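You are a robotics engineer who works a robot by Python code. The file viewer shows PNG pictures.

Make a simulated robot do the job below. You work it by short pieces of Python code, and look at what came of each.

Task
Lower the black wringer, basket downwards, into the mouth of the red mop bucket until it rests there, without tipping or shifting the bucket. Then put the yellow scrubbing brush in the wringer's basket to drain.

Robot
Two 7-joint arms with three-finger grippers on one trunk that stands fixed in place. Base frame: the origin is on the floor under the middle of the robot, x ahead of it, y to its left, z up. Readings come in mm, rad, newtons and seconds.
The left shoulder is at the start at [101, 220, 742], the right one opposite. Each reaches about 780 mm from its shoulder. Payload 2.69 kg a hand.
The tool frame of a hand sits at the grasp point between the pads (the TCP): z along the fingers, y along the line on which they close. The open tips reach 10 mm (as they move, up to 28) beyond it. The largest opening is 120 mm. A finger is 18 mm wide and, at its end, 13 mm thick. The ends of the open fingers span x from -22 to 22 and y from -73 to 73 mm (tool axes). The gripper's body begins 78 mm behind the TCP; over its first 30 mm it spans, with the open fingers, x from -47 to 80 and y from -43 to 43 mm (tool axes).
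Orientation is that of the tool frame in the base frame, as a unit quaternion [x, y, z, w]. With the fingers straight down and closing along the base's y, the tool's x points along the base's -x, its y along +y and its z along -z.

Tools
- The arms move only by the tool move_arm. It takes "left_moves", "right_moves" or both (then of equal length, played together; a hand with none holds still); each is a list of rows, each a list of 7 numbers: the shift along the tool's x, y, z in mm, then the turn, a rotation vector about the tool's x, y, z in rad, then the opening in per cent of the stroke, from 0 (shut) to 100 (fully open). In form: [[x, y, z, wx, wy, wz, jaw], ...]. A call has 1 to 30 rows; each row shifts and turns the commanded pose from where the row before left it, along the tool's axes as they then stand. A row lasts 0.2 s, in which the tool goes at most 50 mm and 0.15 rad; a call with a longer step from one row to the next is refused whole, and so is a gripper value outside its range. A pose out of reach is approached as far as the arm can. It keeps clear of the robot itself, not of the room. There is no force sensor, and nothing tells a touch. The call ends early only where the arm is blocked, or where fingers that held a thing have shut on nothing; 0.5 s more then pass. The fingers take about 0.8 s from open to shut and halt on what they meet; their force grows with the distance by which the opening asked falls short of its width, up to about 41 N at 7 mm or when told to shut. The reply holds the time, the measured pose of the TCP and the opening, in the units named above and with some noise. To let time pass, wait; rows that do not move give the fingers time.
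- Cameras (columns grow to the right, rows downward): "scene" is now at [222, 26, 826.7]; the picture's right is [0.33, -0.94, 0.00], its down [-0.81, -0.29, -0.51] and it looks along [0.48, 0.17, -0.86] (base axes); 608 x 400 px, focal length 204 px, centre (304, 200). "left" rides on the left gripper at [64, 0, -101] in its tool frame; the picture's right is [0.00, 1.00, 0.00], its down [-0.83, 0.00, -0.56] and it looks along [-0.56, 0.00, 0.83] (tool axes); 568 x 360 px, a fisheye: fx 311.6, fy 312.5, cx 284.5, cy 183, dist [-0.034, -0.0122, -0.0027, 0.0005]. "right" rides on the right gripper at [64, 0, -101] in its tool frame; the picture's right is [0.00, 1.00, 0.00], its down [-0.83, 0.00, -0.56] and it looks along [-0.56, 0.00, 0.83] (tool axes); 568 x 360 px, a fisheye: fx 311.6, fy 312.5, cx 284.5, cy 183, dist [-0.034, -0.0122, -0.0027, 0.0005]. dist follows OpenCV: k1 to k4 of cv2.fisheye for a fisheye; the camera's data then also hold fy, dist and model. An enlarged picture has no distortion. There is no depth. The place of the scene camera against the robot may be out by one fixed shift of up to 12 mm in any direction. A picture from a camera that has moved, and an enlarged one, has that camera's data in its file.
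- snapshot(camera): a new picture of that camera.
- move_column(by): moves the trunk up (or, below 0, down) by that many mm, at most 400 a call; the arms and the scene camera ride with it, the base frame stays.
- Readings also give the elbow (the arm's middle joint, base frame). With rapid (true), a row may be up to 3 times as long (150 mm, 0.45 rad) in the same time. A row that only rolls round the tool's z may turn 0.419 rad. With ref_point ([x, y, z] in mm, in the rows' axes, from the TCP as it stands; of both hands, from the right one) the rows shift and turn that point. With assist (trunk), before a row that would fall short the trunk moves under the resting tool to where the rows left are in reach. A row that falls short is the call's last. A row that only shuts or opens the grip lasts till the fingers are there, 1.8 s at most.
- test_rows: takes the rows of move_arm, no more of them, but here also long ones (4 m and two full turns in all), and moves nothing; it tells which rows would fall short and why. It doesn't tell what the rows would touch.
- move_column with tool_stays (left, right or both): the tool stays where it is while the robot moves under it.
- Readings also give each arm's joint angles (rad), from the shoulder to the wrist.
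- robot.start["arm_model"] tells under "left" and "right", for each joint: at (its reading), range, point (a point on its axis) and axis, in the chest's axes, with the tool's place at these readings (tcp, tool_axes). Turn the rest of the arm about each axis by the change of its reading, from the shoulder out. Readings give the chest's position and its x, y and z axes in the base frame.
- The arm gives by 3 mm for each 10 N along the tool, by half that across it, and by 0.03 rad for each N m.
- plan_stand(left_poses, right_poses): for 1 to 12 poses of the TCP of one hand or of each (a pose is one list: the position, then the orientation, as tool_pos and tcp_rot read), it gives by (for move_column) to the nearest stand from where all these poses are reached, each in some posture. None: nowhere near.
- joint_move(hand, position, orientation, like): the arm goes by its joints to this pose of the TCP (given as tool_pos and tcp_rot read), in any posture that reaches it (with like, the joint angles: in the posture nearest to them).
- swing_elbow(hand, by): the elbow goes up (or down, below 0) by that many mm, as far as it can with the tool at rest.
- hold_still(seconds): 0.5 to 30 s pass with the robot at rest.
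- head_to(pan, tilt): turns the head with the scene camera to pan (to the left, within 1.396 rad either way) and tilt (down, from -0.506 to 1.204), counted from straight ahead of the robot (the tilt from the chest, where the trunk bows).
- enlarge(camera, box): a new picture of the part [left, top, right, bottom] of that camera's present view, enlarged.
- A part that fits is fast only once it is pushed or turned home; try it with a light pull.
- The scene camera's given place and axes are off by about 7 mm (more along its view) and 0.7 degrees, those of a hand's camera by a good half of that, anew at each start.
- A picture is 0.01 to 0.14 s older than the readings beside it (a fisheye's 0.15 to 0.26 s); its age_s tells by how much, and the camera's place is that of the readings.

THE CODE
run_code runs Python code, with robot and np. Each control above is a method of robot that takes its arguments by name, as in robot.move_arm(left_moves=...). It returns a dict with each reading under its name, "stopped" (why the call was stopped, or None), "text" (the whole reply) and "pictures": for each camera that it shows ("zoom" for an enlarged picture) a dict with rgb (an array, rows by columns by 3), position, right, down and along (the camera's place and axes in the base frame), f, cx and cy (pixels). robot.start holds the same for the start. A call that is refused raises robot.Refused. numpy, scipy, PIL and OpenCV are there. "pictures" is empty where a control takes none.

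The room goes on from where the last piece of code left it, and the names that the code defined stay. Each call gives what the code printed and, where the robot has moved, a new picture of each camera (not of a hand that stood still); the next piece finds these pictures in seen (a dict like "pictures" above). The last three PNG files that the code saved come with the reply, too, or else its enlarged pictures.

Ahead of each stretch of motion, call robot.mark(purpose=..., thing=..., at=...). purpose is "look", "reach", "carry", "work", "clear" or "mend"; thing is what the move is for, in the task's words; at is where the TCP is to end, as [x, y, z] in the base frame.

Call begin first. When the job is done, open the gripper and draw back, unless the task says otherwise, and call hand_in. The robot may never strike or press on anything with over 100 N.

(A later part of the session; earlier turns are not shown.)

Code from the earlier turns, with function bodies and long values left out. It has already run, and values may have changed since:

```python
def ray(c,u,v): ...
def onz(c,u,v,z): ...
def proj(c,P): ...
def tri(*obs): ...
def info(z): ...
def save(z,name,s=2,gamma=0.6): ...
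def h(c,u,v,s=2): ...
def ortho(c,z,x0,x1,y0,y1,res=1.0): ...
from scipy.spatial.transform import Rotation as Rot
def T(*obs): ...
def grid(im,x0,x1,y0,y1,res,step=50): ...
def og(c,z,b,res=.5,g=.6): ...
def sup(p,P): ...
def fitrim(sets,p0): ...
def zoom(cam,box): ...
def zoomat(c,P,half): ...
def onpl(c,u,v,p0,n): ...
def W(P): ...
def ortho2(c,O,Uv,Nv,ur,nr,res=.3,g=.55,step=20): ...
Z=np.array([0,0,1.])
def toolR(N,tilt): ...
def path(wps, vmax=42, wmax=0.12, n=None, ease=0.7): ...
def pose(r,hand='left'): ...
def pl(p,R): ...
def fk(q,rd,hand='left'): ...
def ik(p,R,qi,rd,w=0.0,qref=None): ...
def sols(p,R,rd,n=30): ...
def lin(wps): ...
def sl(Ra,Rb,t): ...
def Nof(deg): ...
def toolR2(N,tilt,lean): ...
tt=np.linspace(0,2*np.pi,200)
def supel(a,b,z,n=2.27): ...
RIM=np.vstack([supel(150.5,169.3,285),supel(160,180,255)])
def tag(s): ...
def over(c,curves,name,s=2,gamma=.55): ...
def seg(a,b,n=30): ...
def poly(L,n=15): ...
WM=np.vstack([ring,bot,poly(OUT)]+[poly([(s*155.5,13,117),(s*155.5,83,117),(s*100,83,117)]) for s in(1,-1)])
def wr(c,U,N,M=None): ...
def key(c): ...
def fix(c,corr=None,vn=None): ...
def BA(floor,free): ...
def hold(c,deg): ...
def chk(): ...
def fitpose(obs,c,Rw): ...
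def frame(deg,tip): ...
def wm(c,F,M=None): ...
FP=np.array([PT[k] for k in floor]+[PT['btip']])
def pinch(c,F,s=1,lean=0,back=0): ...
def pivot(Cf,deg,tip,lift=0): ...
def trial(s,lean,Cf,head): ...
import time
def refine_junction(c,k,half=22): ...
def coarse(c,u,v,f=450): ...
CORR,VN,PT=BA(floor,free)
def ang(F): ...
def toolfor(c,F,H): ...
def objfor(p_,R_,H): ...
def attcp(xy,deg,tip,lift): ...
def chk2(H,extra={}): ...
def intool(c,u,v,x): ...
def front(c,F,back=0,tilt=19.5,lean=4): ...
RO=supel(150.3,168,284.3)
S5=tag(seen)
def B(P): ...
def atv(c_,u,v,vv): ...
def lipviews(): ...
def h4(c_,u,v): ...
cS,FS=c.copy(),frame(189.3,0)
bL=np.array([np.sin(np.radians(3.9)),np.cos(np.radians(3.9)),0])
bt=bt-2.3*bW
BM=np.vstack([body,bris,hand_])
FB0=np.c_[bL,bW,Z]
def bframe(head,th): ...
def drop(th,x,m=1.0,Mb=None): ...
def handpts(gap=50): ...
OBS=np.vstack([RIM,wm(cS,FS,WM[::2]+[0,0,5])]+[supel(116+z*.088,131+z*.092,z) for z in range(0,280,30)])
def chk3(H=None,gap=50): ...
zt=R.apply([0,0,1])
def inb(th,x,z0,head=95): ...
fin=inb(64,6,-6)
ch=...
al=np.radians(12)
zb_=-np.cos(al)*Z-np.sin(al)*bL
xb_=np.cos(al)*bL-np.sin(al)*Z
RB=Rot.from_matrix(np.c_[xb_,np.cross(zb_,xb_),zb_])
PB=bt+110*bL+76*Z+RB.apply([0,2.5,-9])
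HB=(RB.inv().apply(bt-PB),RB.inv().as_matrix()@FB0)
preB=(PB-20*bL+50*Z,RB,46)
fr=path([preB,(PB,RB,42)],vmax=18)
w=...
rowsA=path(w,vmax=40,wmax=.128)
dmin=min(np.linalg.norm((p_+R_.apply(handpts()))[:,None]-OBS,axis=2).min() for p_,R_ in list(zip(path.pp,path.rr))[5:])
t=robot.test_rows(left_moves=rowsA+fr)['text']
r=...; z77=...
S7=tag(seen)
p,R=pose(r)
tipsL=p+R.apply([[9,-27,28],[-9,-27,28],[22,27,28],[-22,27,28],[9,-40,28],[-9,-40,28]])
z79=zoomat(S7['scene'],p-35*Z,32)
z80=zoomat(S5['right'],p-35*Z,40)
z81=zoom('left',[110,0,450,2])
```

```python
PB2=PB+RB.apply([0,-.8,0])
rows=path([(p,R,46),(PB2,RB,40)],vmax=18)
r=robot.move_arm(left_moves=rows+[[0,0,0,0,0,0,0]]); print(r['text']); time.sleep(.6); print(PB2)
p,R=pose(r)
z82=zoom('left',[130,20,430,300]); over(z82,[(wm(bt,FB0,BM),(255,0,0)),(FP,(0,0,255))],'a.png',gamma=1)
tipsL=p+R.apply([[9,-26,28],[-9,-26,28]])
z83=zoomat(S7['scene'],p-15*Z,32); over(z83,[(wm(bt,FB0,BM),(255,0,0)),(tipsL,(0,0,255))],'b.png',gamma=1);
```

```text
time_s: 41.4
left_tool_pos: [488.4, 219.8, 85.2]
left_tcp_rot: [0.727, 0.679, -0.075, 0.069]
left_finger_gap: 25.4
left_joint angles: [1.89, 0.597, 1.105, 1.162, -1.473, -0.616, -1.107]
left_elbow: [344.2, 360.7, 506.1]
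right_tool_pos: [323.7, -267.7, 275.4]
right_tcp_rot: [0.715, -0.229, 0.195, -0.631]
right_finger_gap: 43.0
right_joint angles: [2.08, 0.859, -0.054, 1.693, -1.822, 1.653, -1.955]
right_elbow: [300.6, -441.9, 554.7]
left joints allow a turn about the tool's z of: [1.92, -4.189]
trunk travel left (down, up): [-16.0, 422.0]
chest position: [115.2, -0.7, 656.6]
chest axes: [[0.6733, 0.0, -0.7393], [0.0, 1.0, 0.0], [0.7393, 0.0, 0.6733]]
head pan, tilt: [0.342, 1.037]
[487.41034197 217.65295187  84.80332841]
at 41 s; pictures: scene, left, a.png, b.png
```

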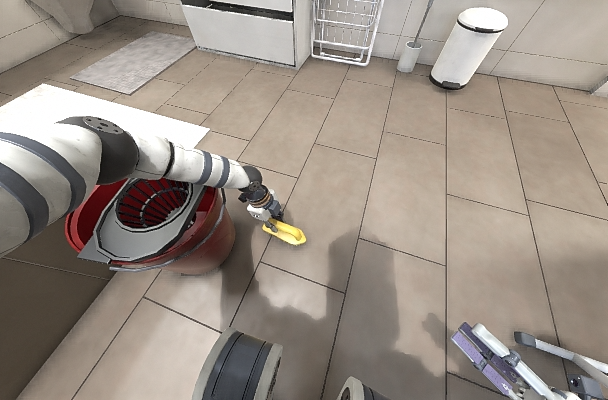

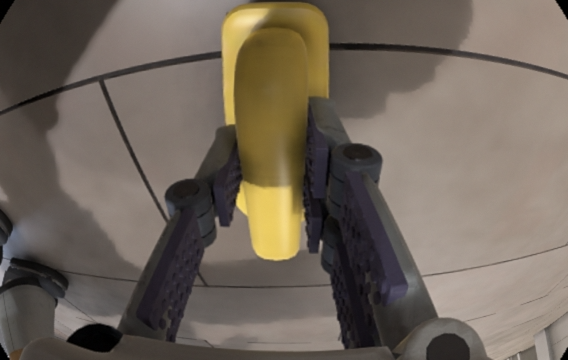

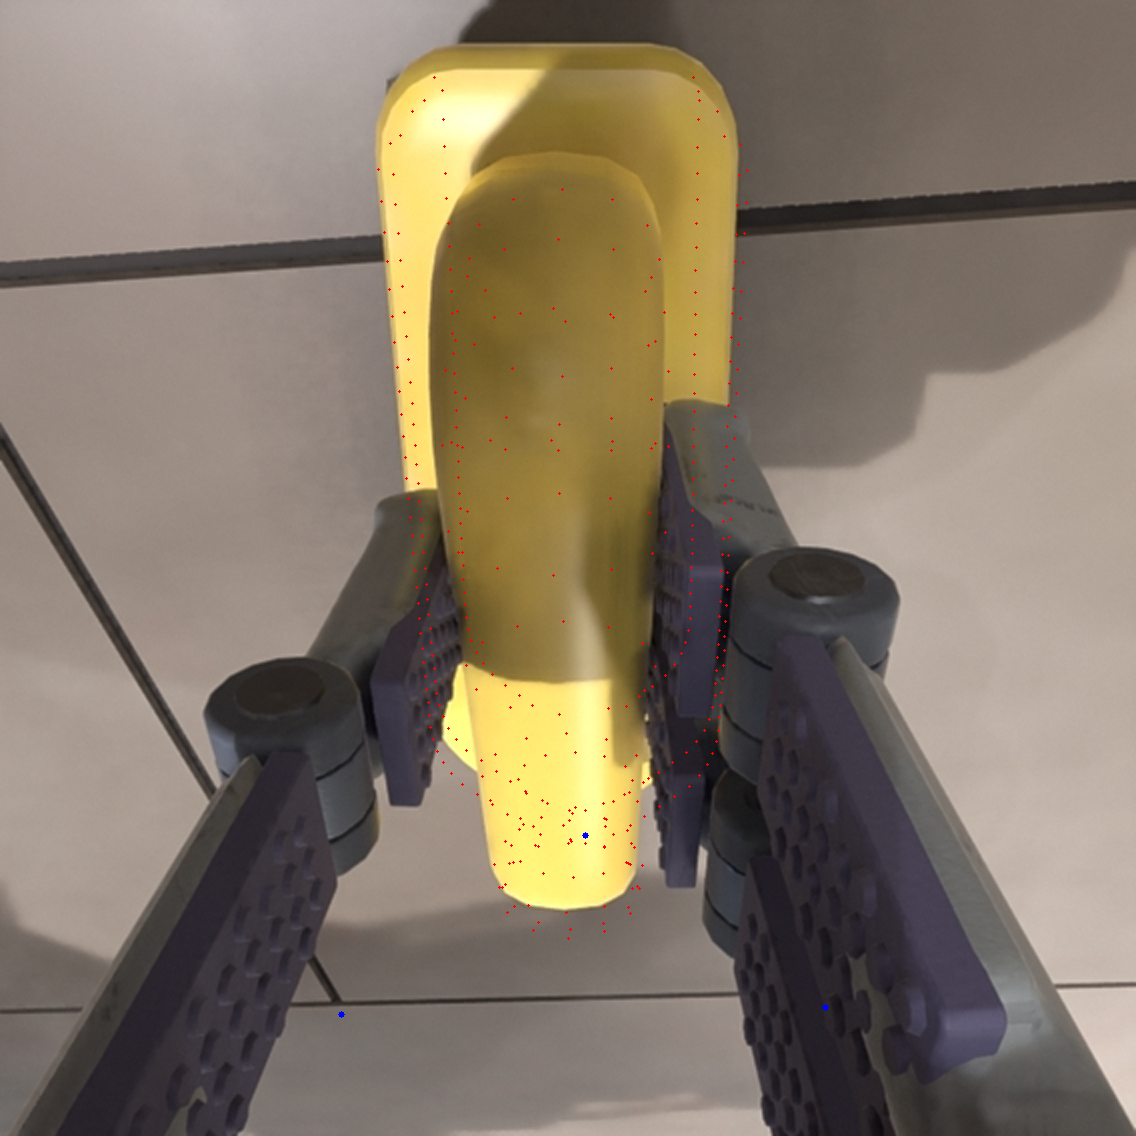

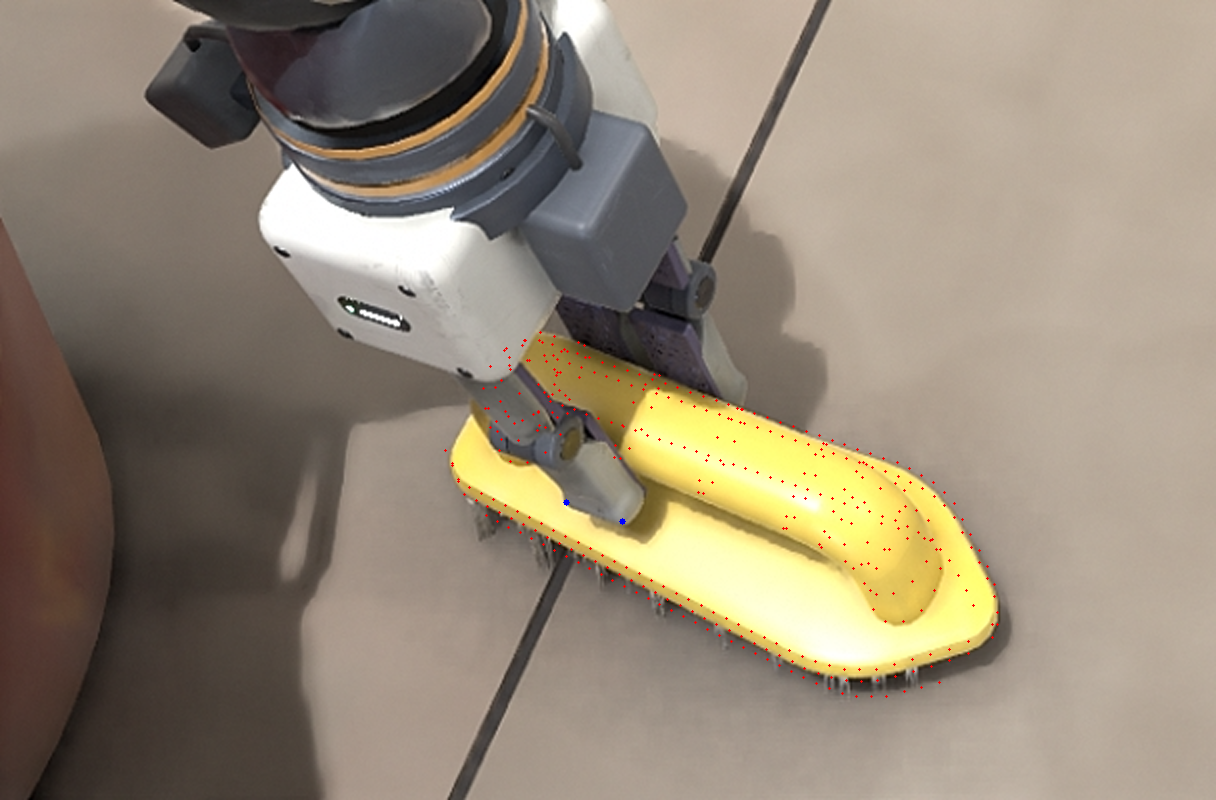

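```python
HB=(R.inv().apply(bt+1.5*bL-p),R.inv().as_matrix()@FB0)
cS=np.array([369.8,445.2,176.5])
fin=inb(64,6,-6)
w=[(p,R,0),(p+[-1,-32,75],sl(R,fin[1],.08),0),(np.array([475,172,290.]),sl(R,fin[1],.4),0),(np.array([445,235,440.]),sl(R,fin[1],.78),0),inb(64,-55,146),inb(64,3,104),inb(64,6,50)]
rows=path(w,vmax=38,wmax=.12); print(len(rows)); chk3(HB,26)
dh=min(np.linalg.norm((p_+R_.apply(handpts(26)))[:,None]-OBS,axis=2).min() for p_,R_ in zip(path.pp,path.rr))
db=min(np.linalg.norm(wm(*objfor(p_,R_,HB),BM)[:,None]-OBS,axis=2).min() for p_,R_ in zip(path.pp,path.rr))
t=robot.test_rows(left_moves=rows+lin([w[-1],fin]))['text']; print(t,dh,db)
if 'every row' in t and dh>22 and db>17:
    robot.mark(purpose='carry',thing='yellow scrubbing brush',at=[float(x) for x in fin[0].round()])
    r=robot.move_arm(left_moves=rows+[[0,0,0,0,0,0,0]]); print(r['text']); time.sleep(.6); print(w[-1][0],w[-1][1].as_quat())
    p,R=pose(r); cb,Fb=objfor(p,R,HB)
    cur_=[(wm(cb,Fb,BM),(255,0,0)),(wm(cS,FS),(0,255,0))]
    z84=zoom('left',[110,20,450,320]); over(z84,cur_,'a.png',gamma=.8)
    z85=zoom('scene',[90,130,230,260]); over(z85,cur_,'b.png',gamma=.8)
    z86=zoom('right',[200,100,320,240]); over(z86,cur_,'c.png')
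```

```text
19
[488. 220.  85.] 28 98
[488. 212. 100.] 40 103
[488. 198. 127.] 37 111
[487. 187. 162.] 35 114
[485. 181. 198.] 61 111
[482. 175. 236.] 95 97
[477. 172. 273.] 109 73
[473. 173. 309.] 111 70
[467. 182. 350.] 115 74
[461. 197. 391.] 126 84
[453. 216. 423.] 143 93
[444. 236. 441.] 143 85
[429. 263. 449.] 136 54
[407. 297. 456.] 125 34
[388. 334. 460.] 123 29
[379. 368. 461.] 123 30
[376. 405. 442.] 110 43
[374. 422. 413.] 89 40
[374. 424. 384.] 67 29
[374. 424. 365.] 55 28
every row is in reach 28.158351579484584 26.23560208359341
time_s: 45.9
left_tool_pos: [373.6, 423.1, 365.9]
left_tcp_rot: [0.607, 0.661, 0.299, -0.325]
left_finger_gap: 25.4
left_joint angles: [2.745, 0.885, 0.548, 2.234, -2.002, -1.761, -0.098]
left_elbow: [322.5, 437.5, 684.8]
right_tool_pos: [323.8, -267.8, 275.4]
right_tcp_rot: [0.715, -0.229, 0.195, -0.631]
right_finger_gap: 43.0
right_joint angles: [2.082, 0.86, -0.056, 1.695, -1.824, 1.651, -1.955]
right_elbow: [300.6, -441.9, 554.7]
left joints allow a turn about the tool's z of: [2.967, -3.142]
trunk travel left (down, up): [-16.0, 422.0]
chest position: [114.9, 0.2, 655.5]
chest axes: [[0.6732, -0.0001, -0.7394], [0.0, 1.0, -0.0001], [0.7394, 0.0001, 0.6732]]
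head pan, tilt: [0.342, 1.037]
[374.18155898 424.27709107 365.03598865] [ 0.60618925  0.66203253  0.29723533 -0.32542077]
at 46 s; pictures: scene, left, a.png, b.png, c.png
```

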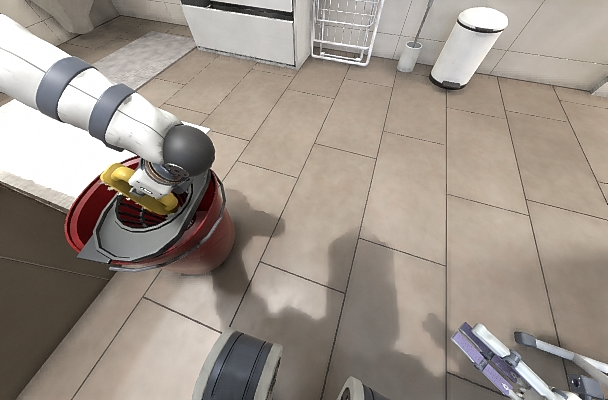

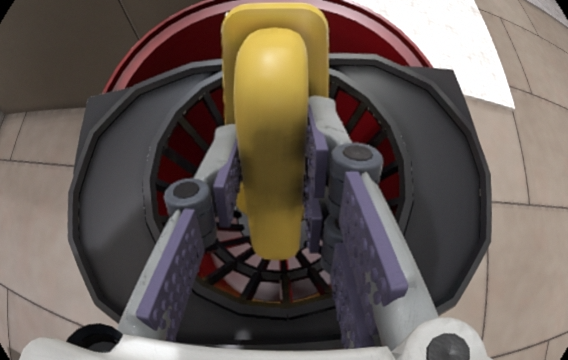

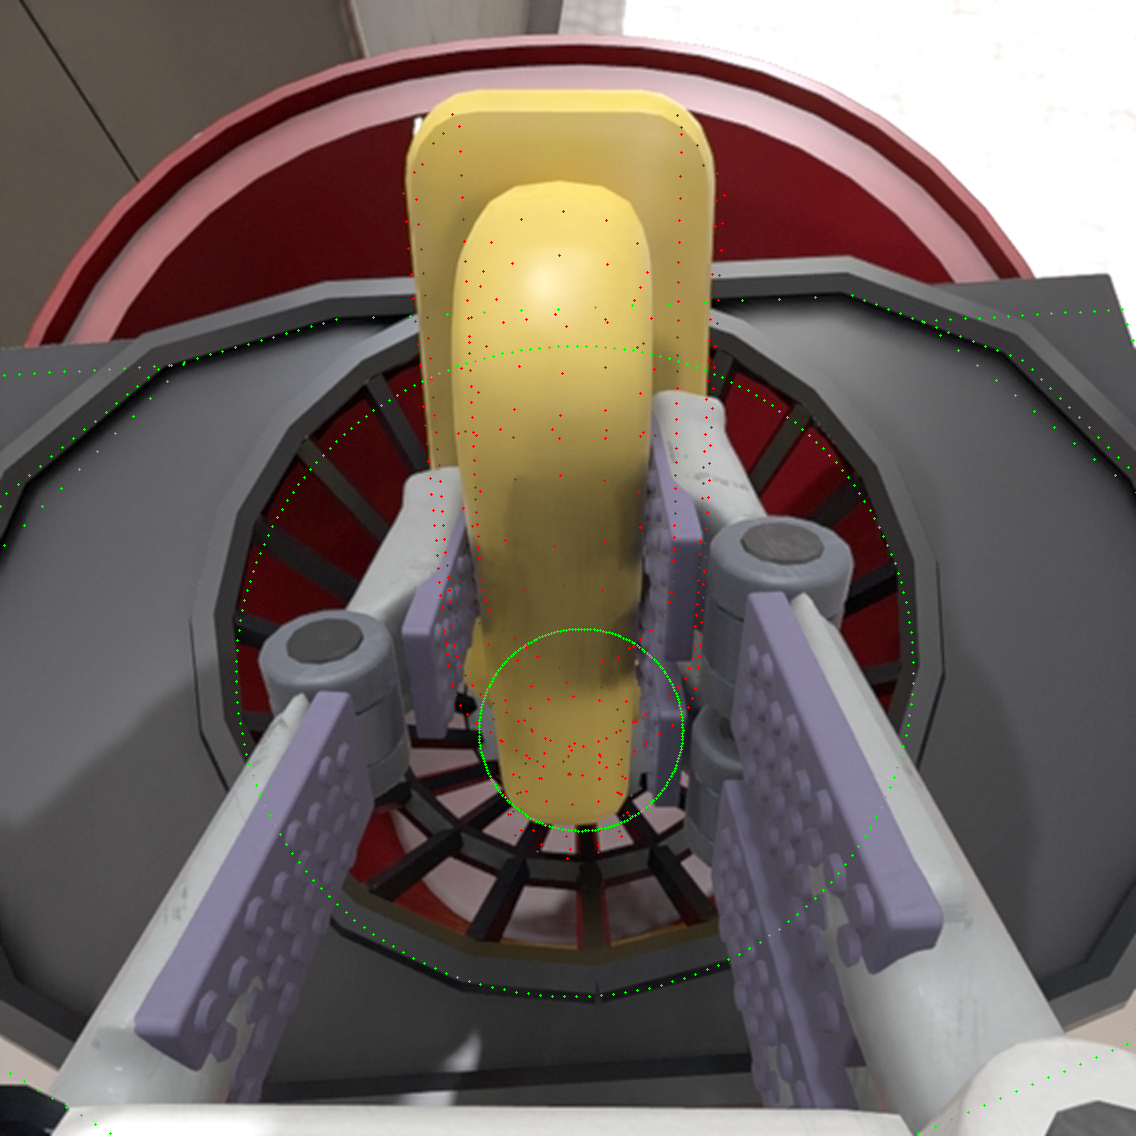

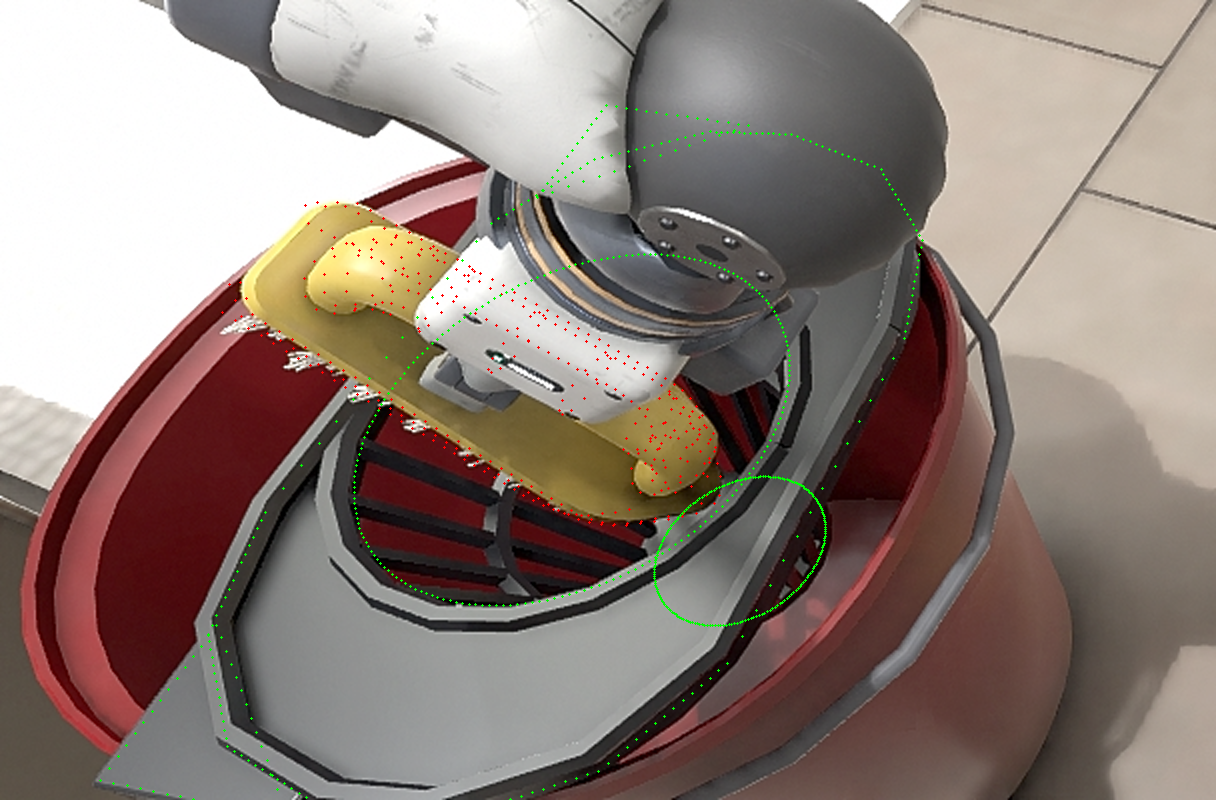

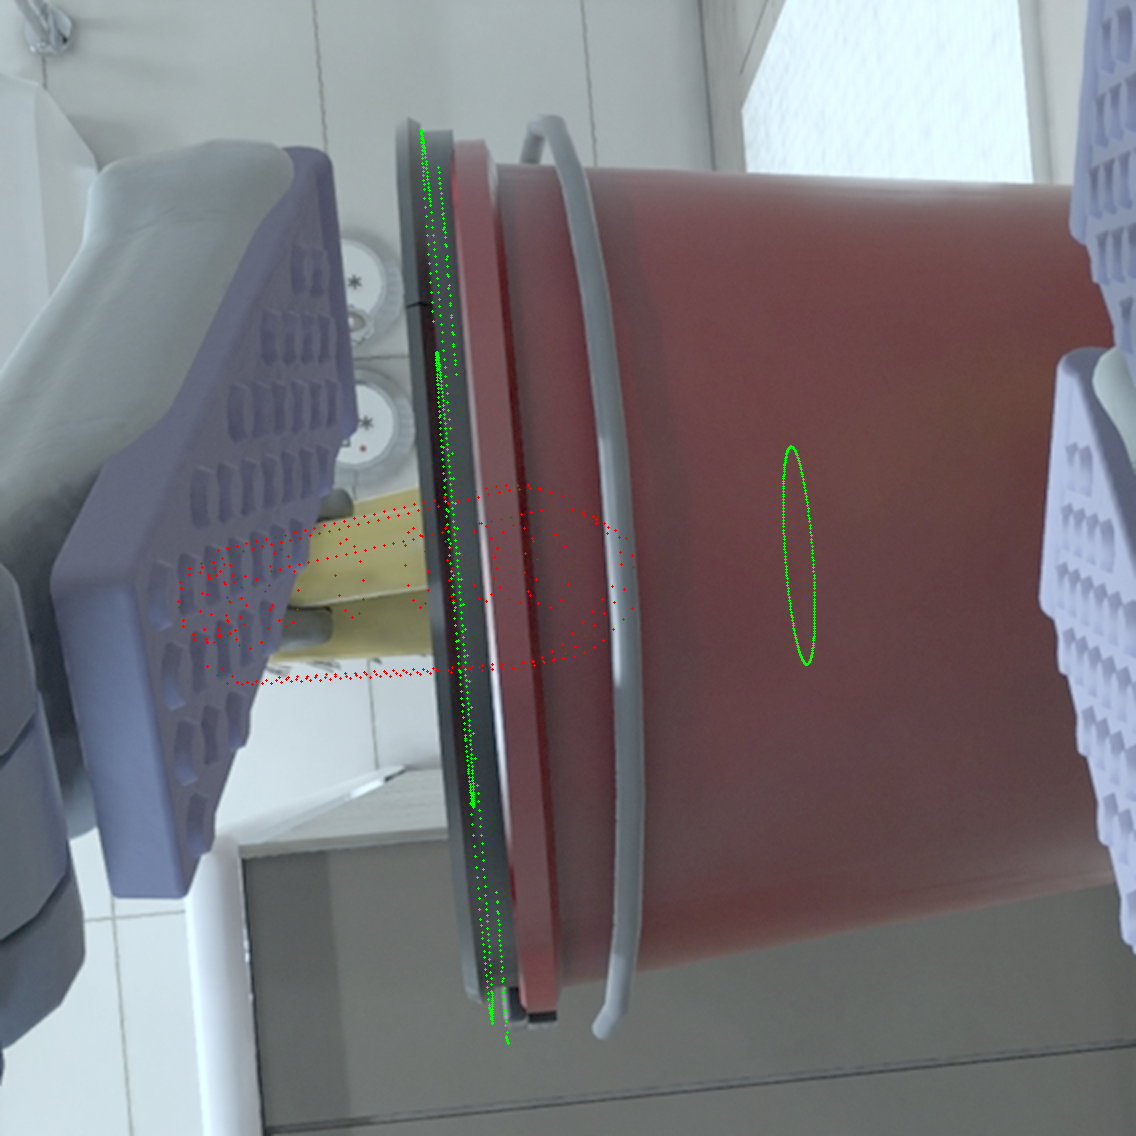

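```python
tg=inb(64,8,5)
r=robot.move_arm(left_moves=path([(p,R,0),tg],vmax=13)); print(r['text']); time.sleep(.6); print(tg[0],tg[1].as_quat())
p,R=pose(r); cb,Fb=objfor(p,R,HB); print(cb-cS,p-tg[0],(tg[1].inv()*R).as_rotvec())
cur_=[(wm(cb,Fb,BM),(255,0,0)),(wm(cS,FS),(0,255,0))]
z87=zoom('left',[110,20,450,320]); over(z87,cur_,'a.png',gamma=.7)
z88=zoom('scene',[115,170,205,240]); over(z88,cur_,'b.png',gamma=.6);
```

```text
time_s: 47.4
left_tool_pos: [373.1, 426.7, 320.9]
left_tcp_rot: [0.607, 0.661, 0.299, -0.325]
left_finger_gap: 25.4
left_joint angles: [2.594, 0.829, 0.543, 2.131, -2.068, -1.679, -0.044]
left_elbow: [336.7, 424.1, 659.8]
right_tool_pos: [323.7, -267.7, 275.5]
right_tcp_rot: [0.715, -0.229, 0.195, -0.631]
right_finger_gap: 43.0
right_joint angles: [2.082, 0.86, -0.054, 1.693, -1.824, 1.651, -1.955]
right_elbow: [300.6, -441.9, 554.7]
left joints allow a turn about the tool's z of: [3.142, -3.316]
trunk travel left (down, up): [-16.0, 422.0]
chest position: [114.8, 0.3, 655.9]
chest axes: [[0.6733, -0.0001, -0.7393], [0.0, 1.0, -0.0001], [0.7393, 0.0001, 0.6733]]
head pan, tilt: [0.342, 1.037]
[374.00724749 426.26948047 320.03598865] [ 0.60618925  0.66203253  0.29723533 -0.32542077]
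[-1.2901836   8.68261337  5.908397  ] [-0.90724749  0.43051953  0.86401135] [-0.00398737  0.00177201  0.00092647]
at 47 s; pictures: scene, left, a.png, b.png
```

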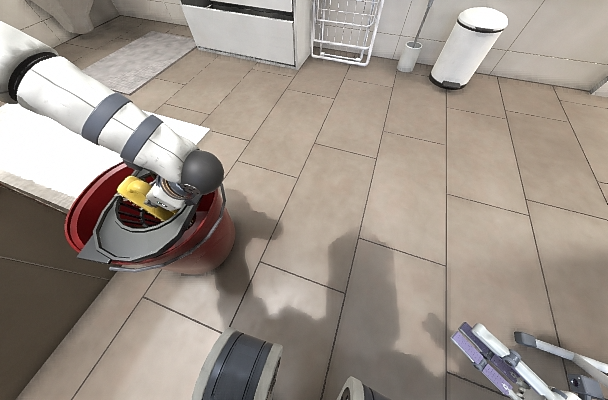

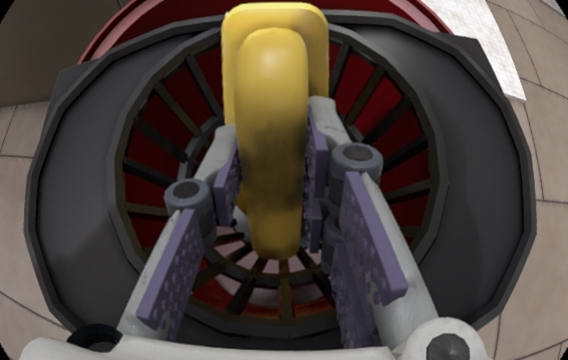

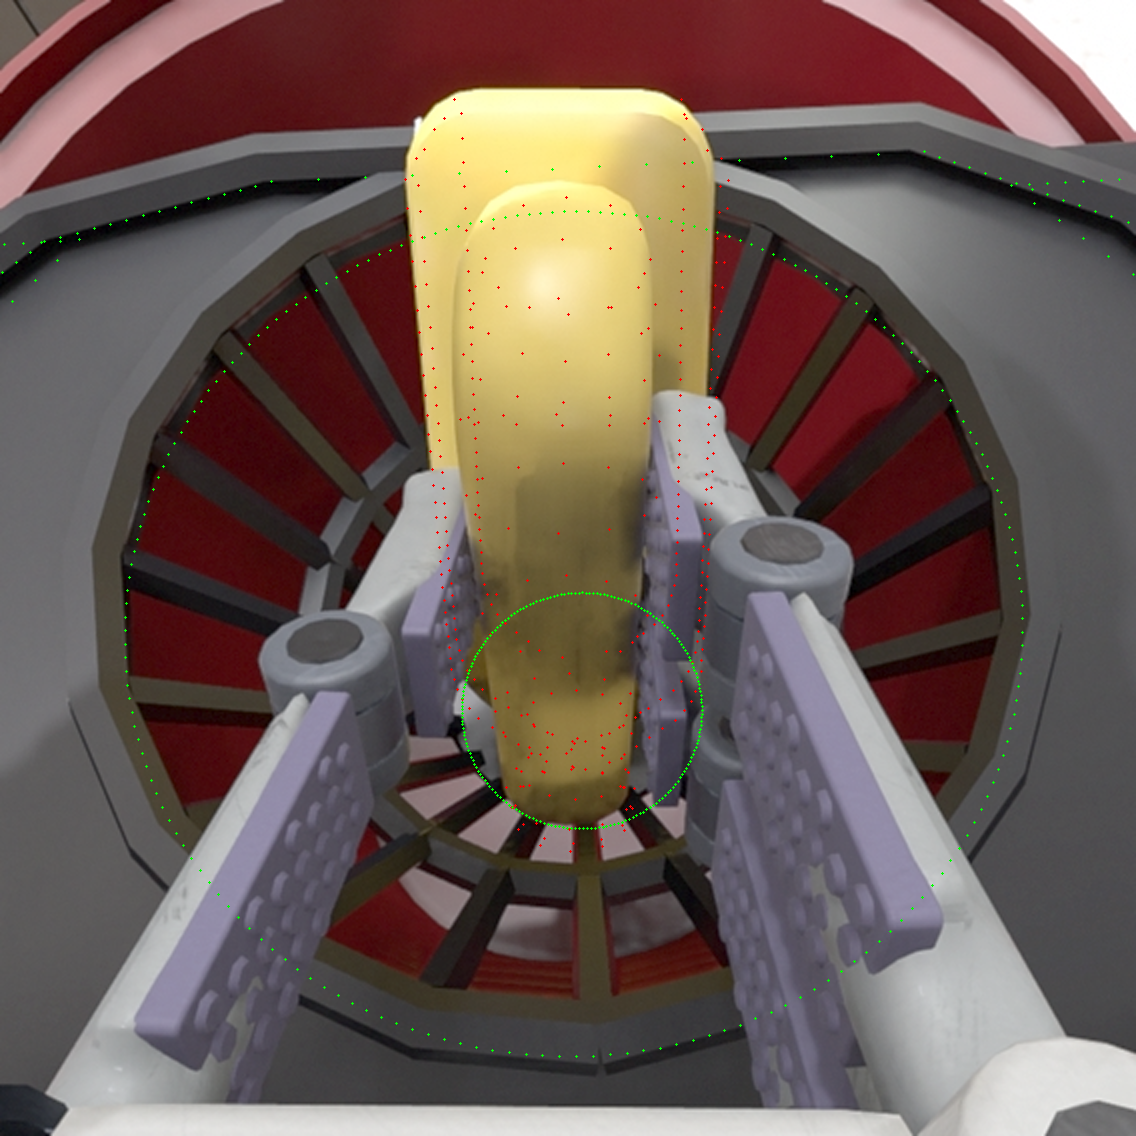

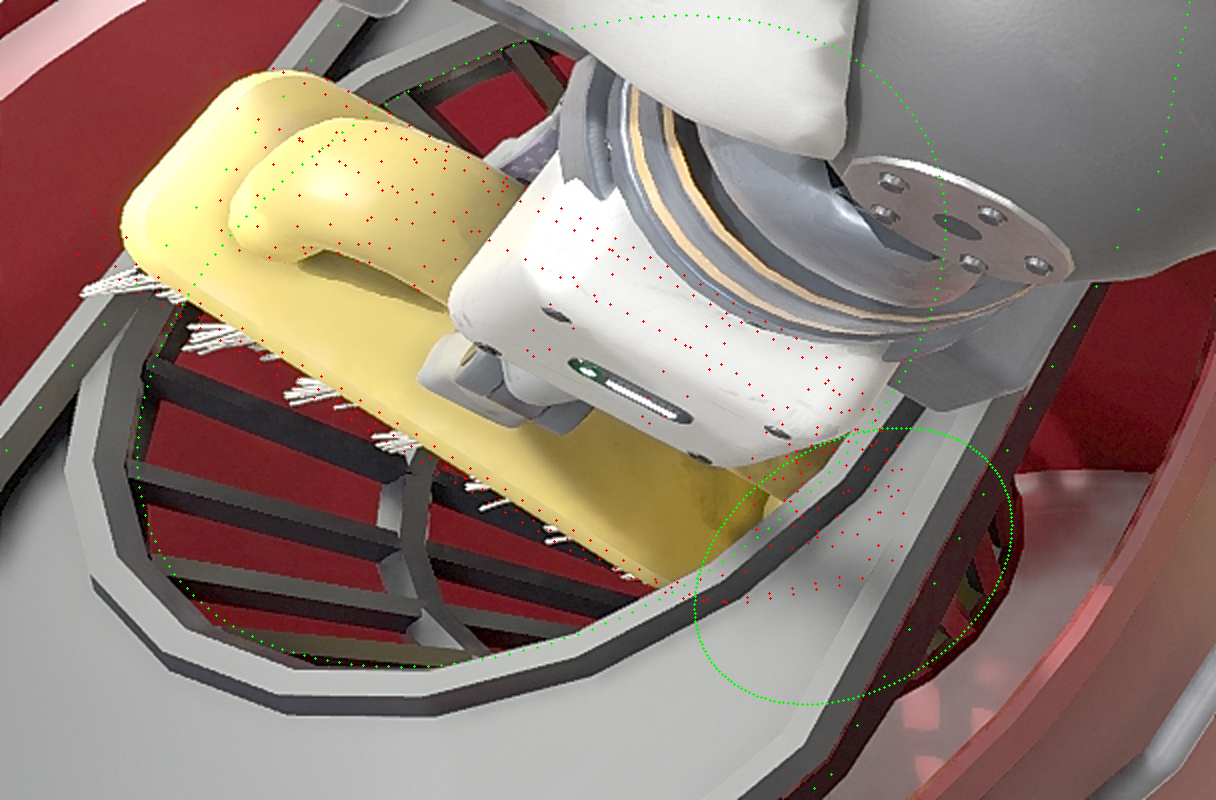

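```python
tg=(p+[1,0,-10],R,0)
r=robot.move_arm(left_moves=path([(p,R,0),tg],vmax=6)); p,R=pose(r); print(p-tg[0],(tg[1].inv()*R).as_rotvec(),r['stopped'])
if r['stopped'] is None and np.linalg.norm(p-tg[0])<6:
    robot.mark(purpose='clear',thing='yellow scrubbing brush',at=[405.,260.,440.])
    r=robot.move_arm(left_moves=[[0,0,0,0,0,0,45]]); print(r['text']); time.sleep(1.0)
p,R=pose(r); cb,Fb=objfor(p,R,HB)
cur_=[(wm(cb,Fb,BM),(255,0,0)),(wm(cS,FS),(0,255,0))]
z89=zoom('left',[110,20,450,320]); over(z89,cur_,'a.png',gamma=.7)
z90=zoom('scene',[115,170,205,240]); over(z90,cur_,'b.png',gamma=.6);
```

```text
[-0.3 -0.9  6.1] [0.00150145 0.01592816 0.00198527] None
at 48 s; pictures: scene, left, a.png, b.png
```

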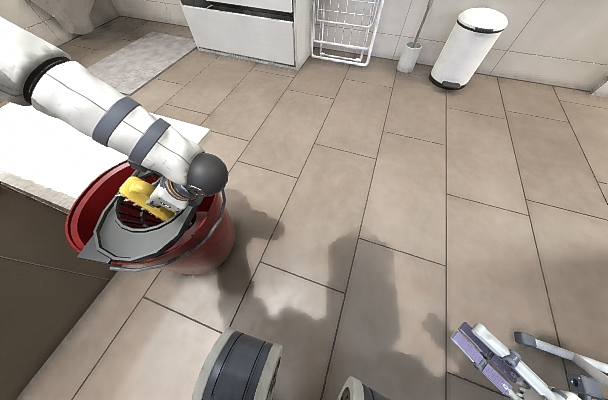

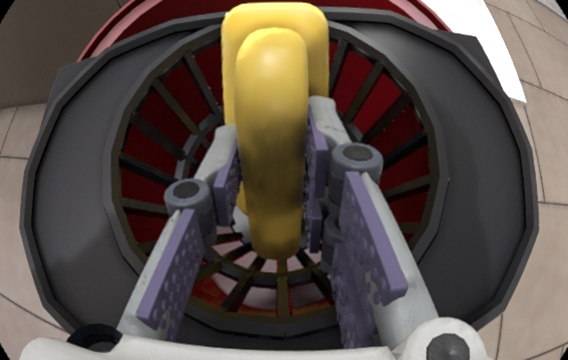

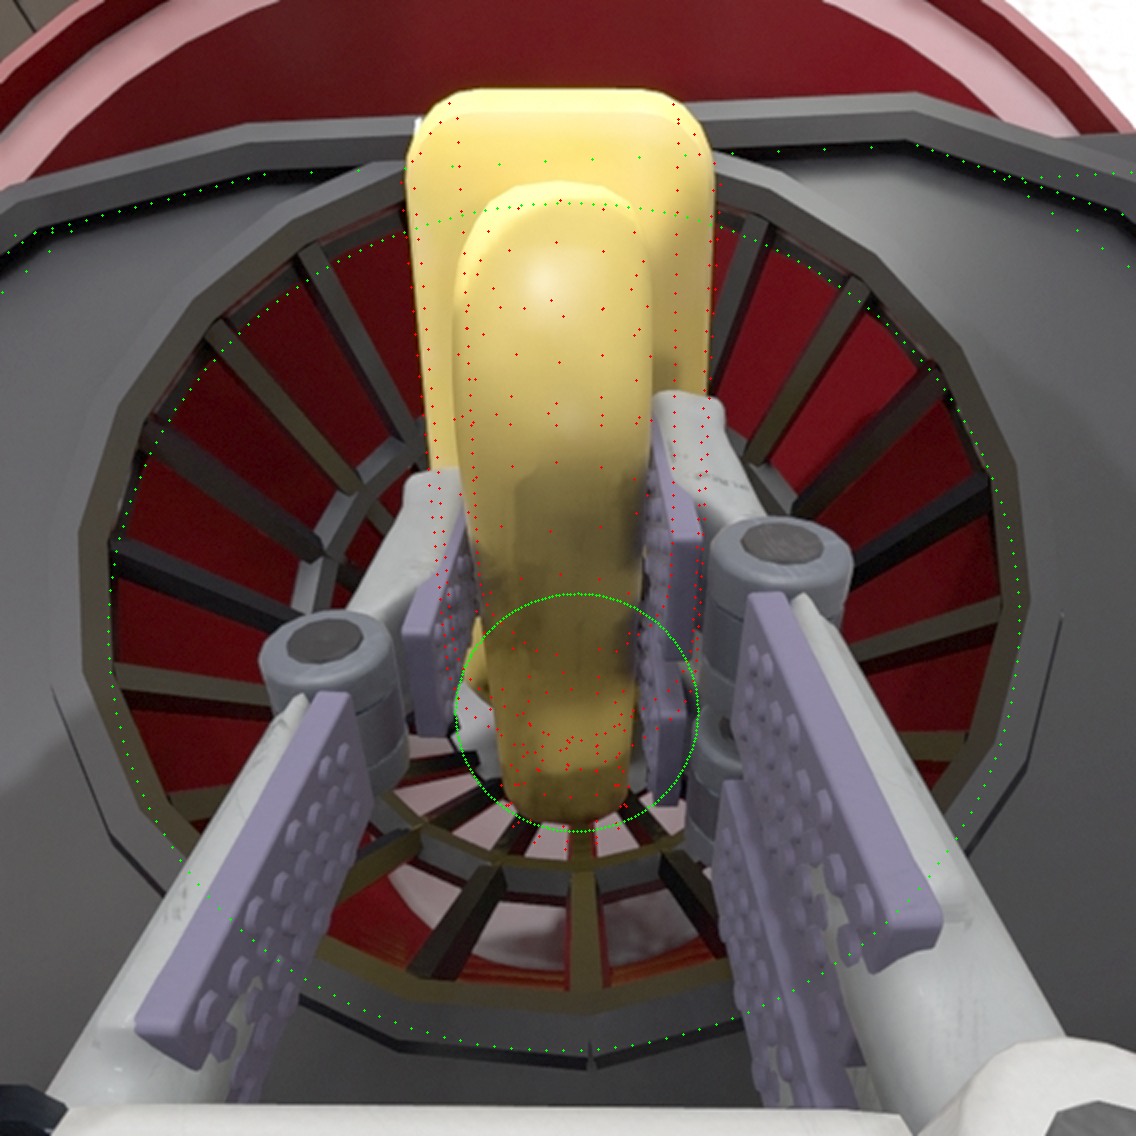

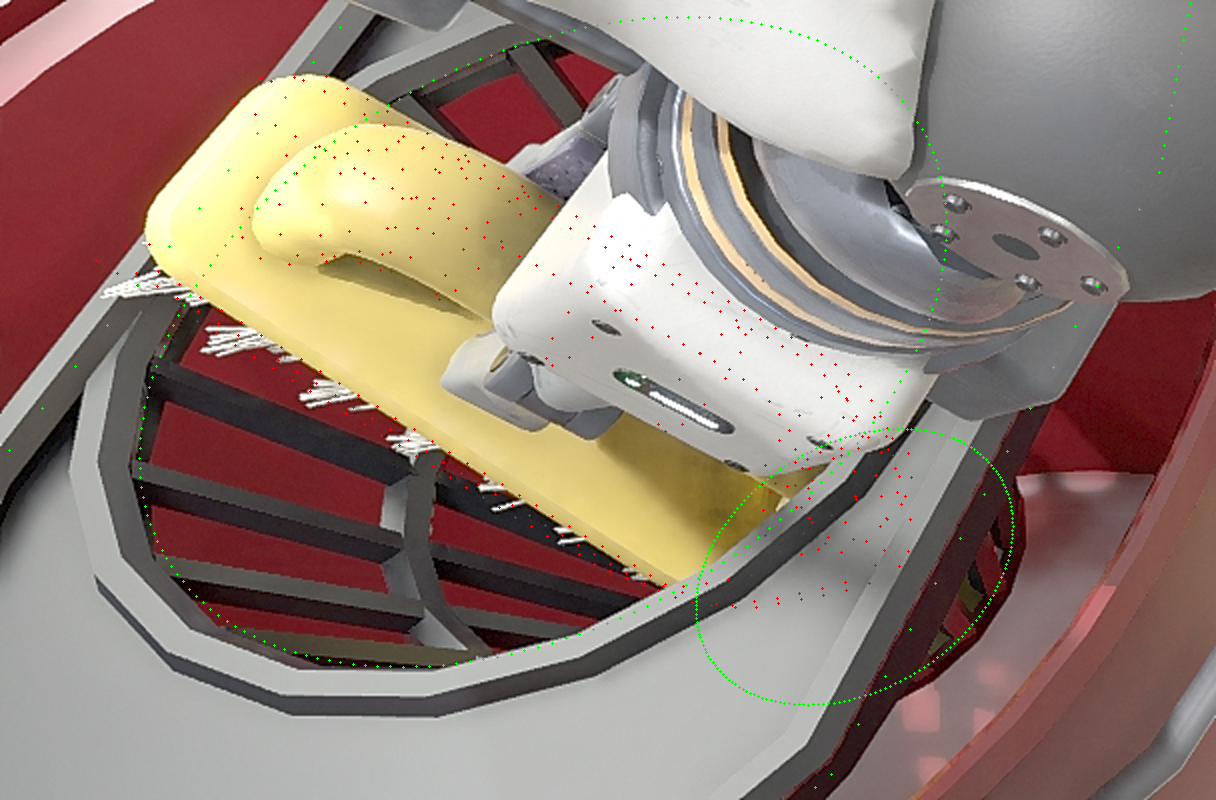

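```python
zt=R.apply([0,0,1]); Pend=p-120*zt+55*Z
up=R.inv().apply([0,0,5.]).tolist()
rows=[up+[0,0,0,30],[0,0,0,0,0,0,50]]+path([(p,R,50),(p-50*zt+8*Z,R,60),(Pend,R,100)],vmax=26)
t=robot.test_rows(left_moves=rows)['text']; print(t,Pend)
if 'every row' in t:
    robot.mark(purpose='clear',thing='yellow scrubbing brush',at=[float(x) for x in Pend.round()])
    r=robot.move_arm(left_moves=rows); print(r['text']); time.sleep(1.0)
    z91=zoom('left',[110,40,450,340]); save(z91,'a.png',gamma=.7)
    z92=zoom('scene',[55,130,245,290]); over(z92,[(FP,(255,0,0)),(RO,(0,255,255))],'b.png')
    z93=zoom('right',[200,100,320,240]); over(z93,[(RO,(0,255,255))],'c.png')
```

```text
every row is in reach [382.07295001 329.92345968 443.68854381]
time_s: 51.0
left_tool_pos: [382.6, 333.6, 442.7]
left_tcp_rot: [0.606, 0.663, 0.298, -0.323]
left_finger_gap: 119.4
left_joint angles: [2.813, 0.675, 0.841, 2.288, -1.6, -1.929, 0.026]
left_elbow: [356.5, 383.2, 720.9]
right_tool_pos: [323.8, -267.7, 275.3]
right_tcp_rot: [0.715, -0.23, 0.194, -0.631]
right_finger_gap: 43.0
right_joint angles: [2.075, 0.859, -0.051, 1.688, -1.822, 1.653, -1.953]
right_elbow: [295.8, -440.7, 555.1]
left joints allow a turn about the tool's z of: [2.967, -2.967]
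trunk travel left (down, up): [-16.0, 422.0]
chest position: [115.1, 0.5, 656.9]
chest axes: [[0.6734, 0.0, -0.7393], [0.0, 1.0, 0.0], [0.7393, 0.0, 0.6734]]
head pan, tilt: [0.342, 1.037]
at 51 s; pictures: scene, left, a.png, b.png, c.png
```

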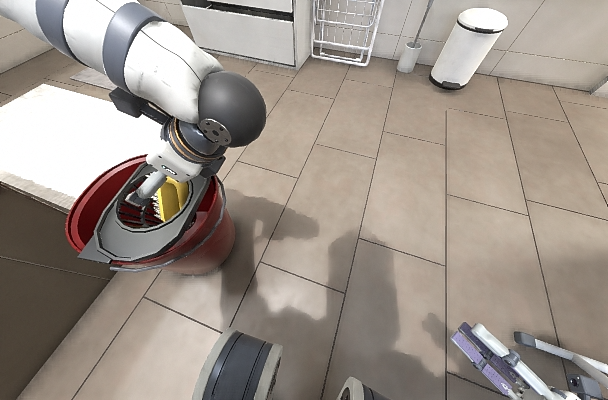

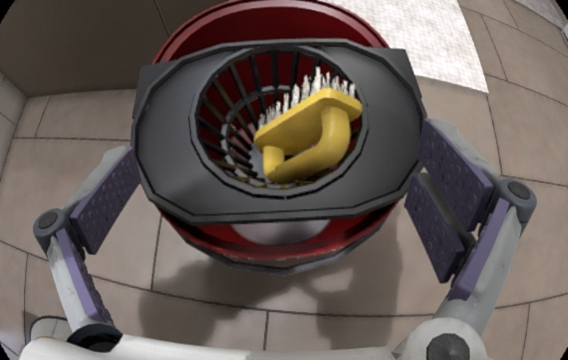

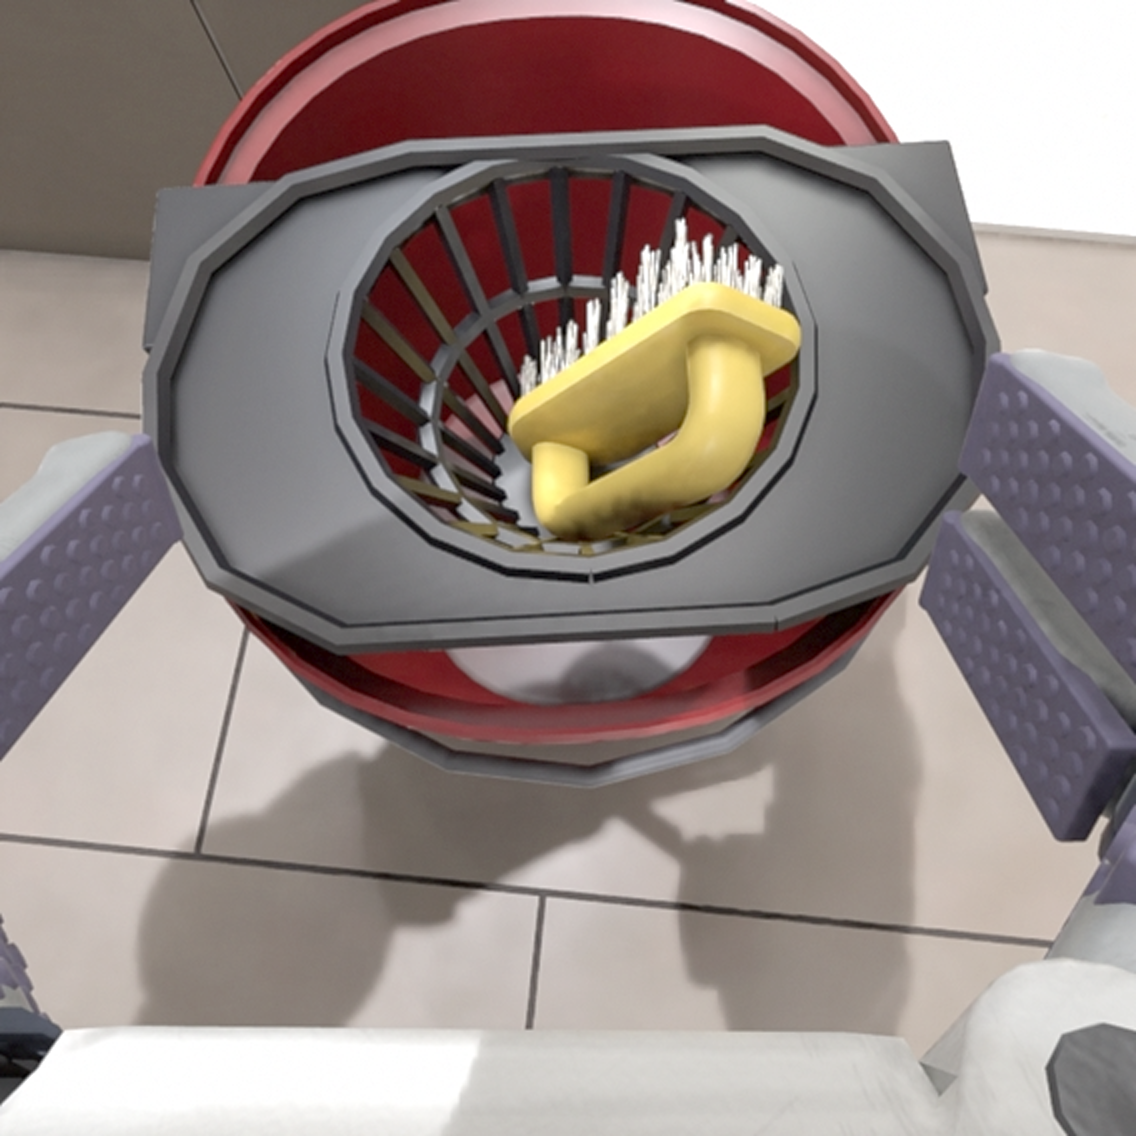

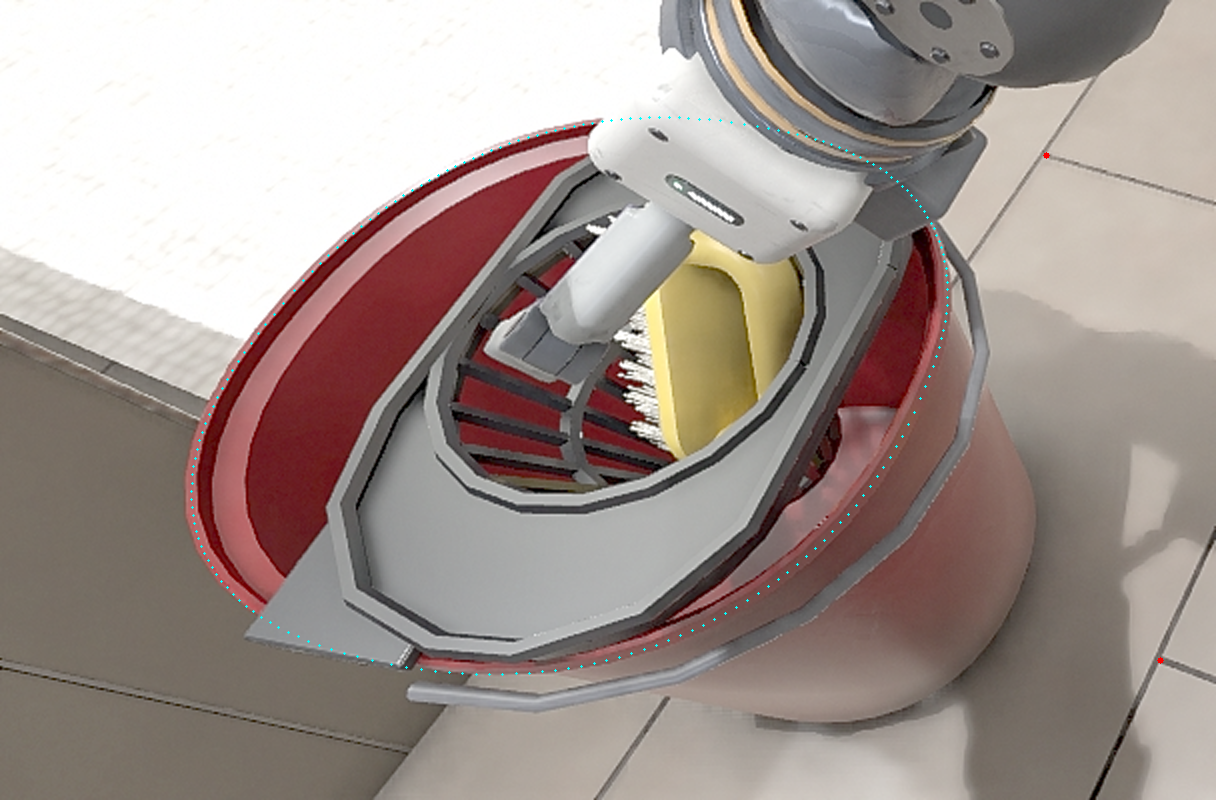

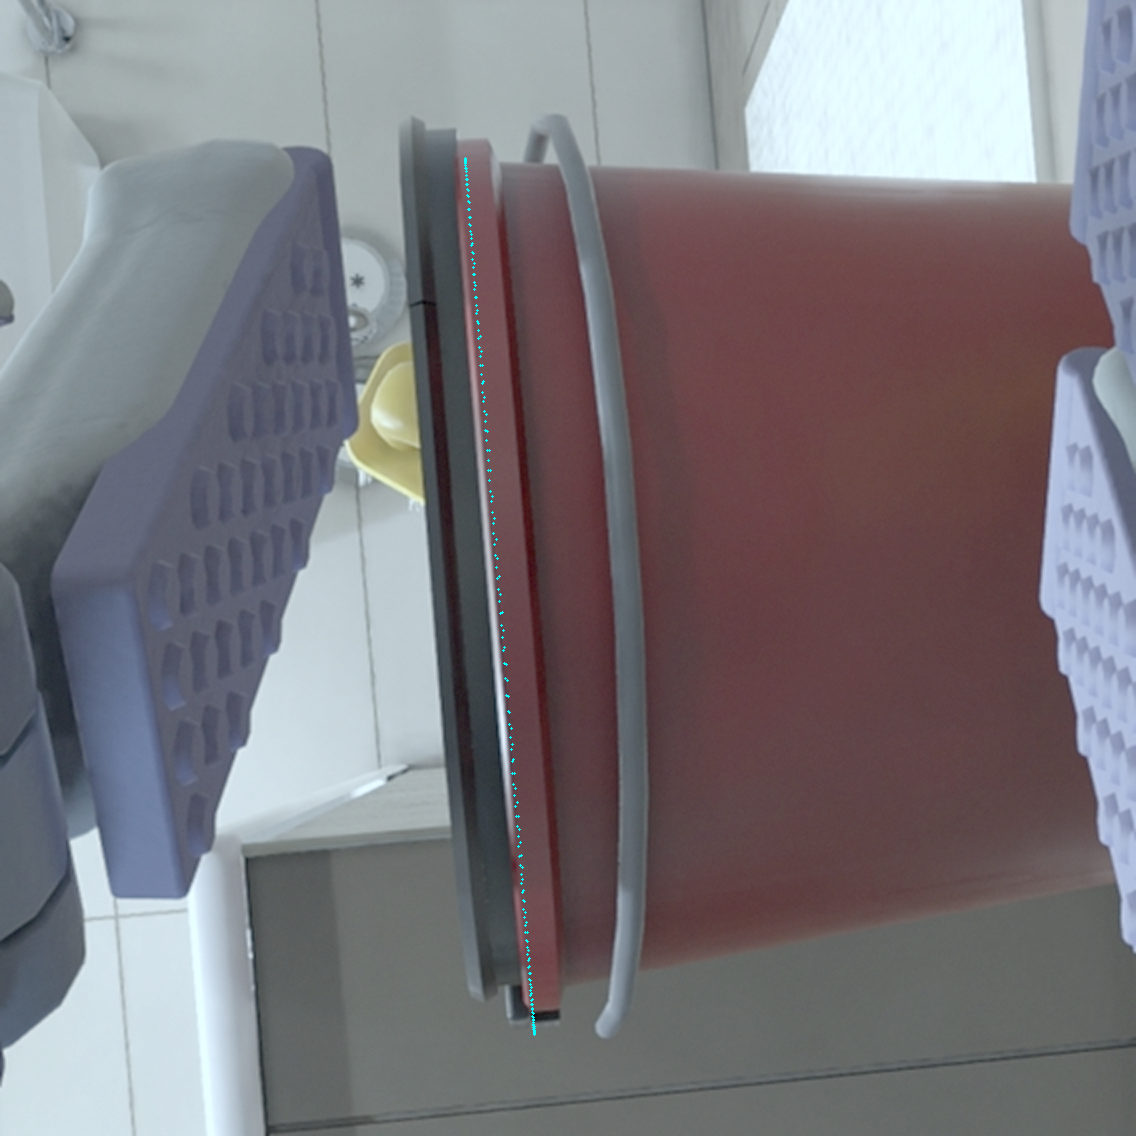

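```python
def ycen(z):
    a=z['rgb'].astype(int); m=(a[...,0]>110)&(a[...,1]>95)&(a[...,1]-a[...,2]>45); v,u=np.nonzero(m); return m.sum(),u.mean().round(1),v.mean().round(1)
print(ycen(z93))
r=robot.hold_still(seconds=1.5)
z94=zoom('right',[200,100,320,240]); print(ycen(z94))
z95=zoom('left',[110,10,450,290]); save(z95,'a.png',gamma=.7)
```

```text
(np.int64(1299), np.float64(194.8), np.float64(215.5))
(np.int64(1434), np.float64(193.5), np.float64(215.9))
at 53 s; pictures: scene, a.png
```

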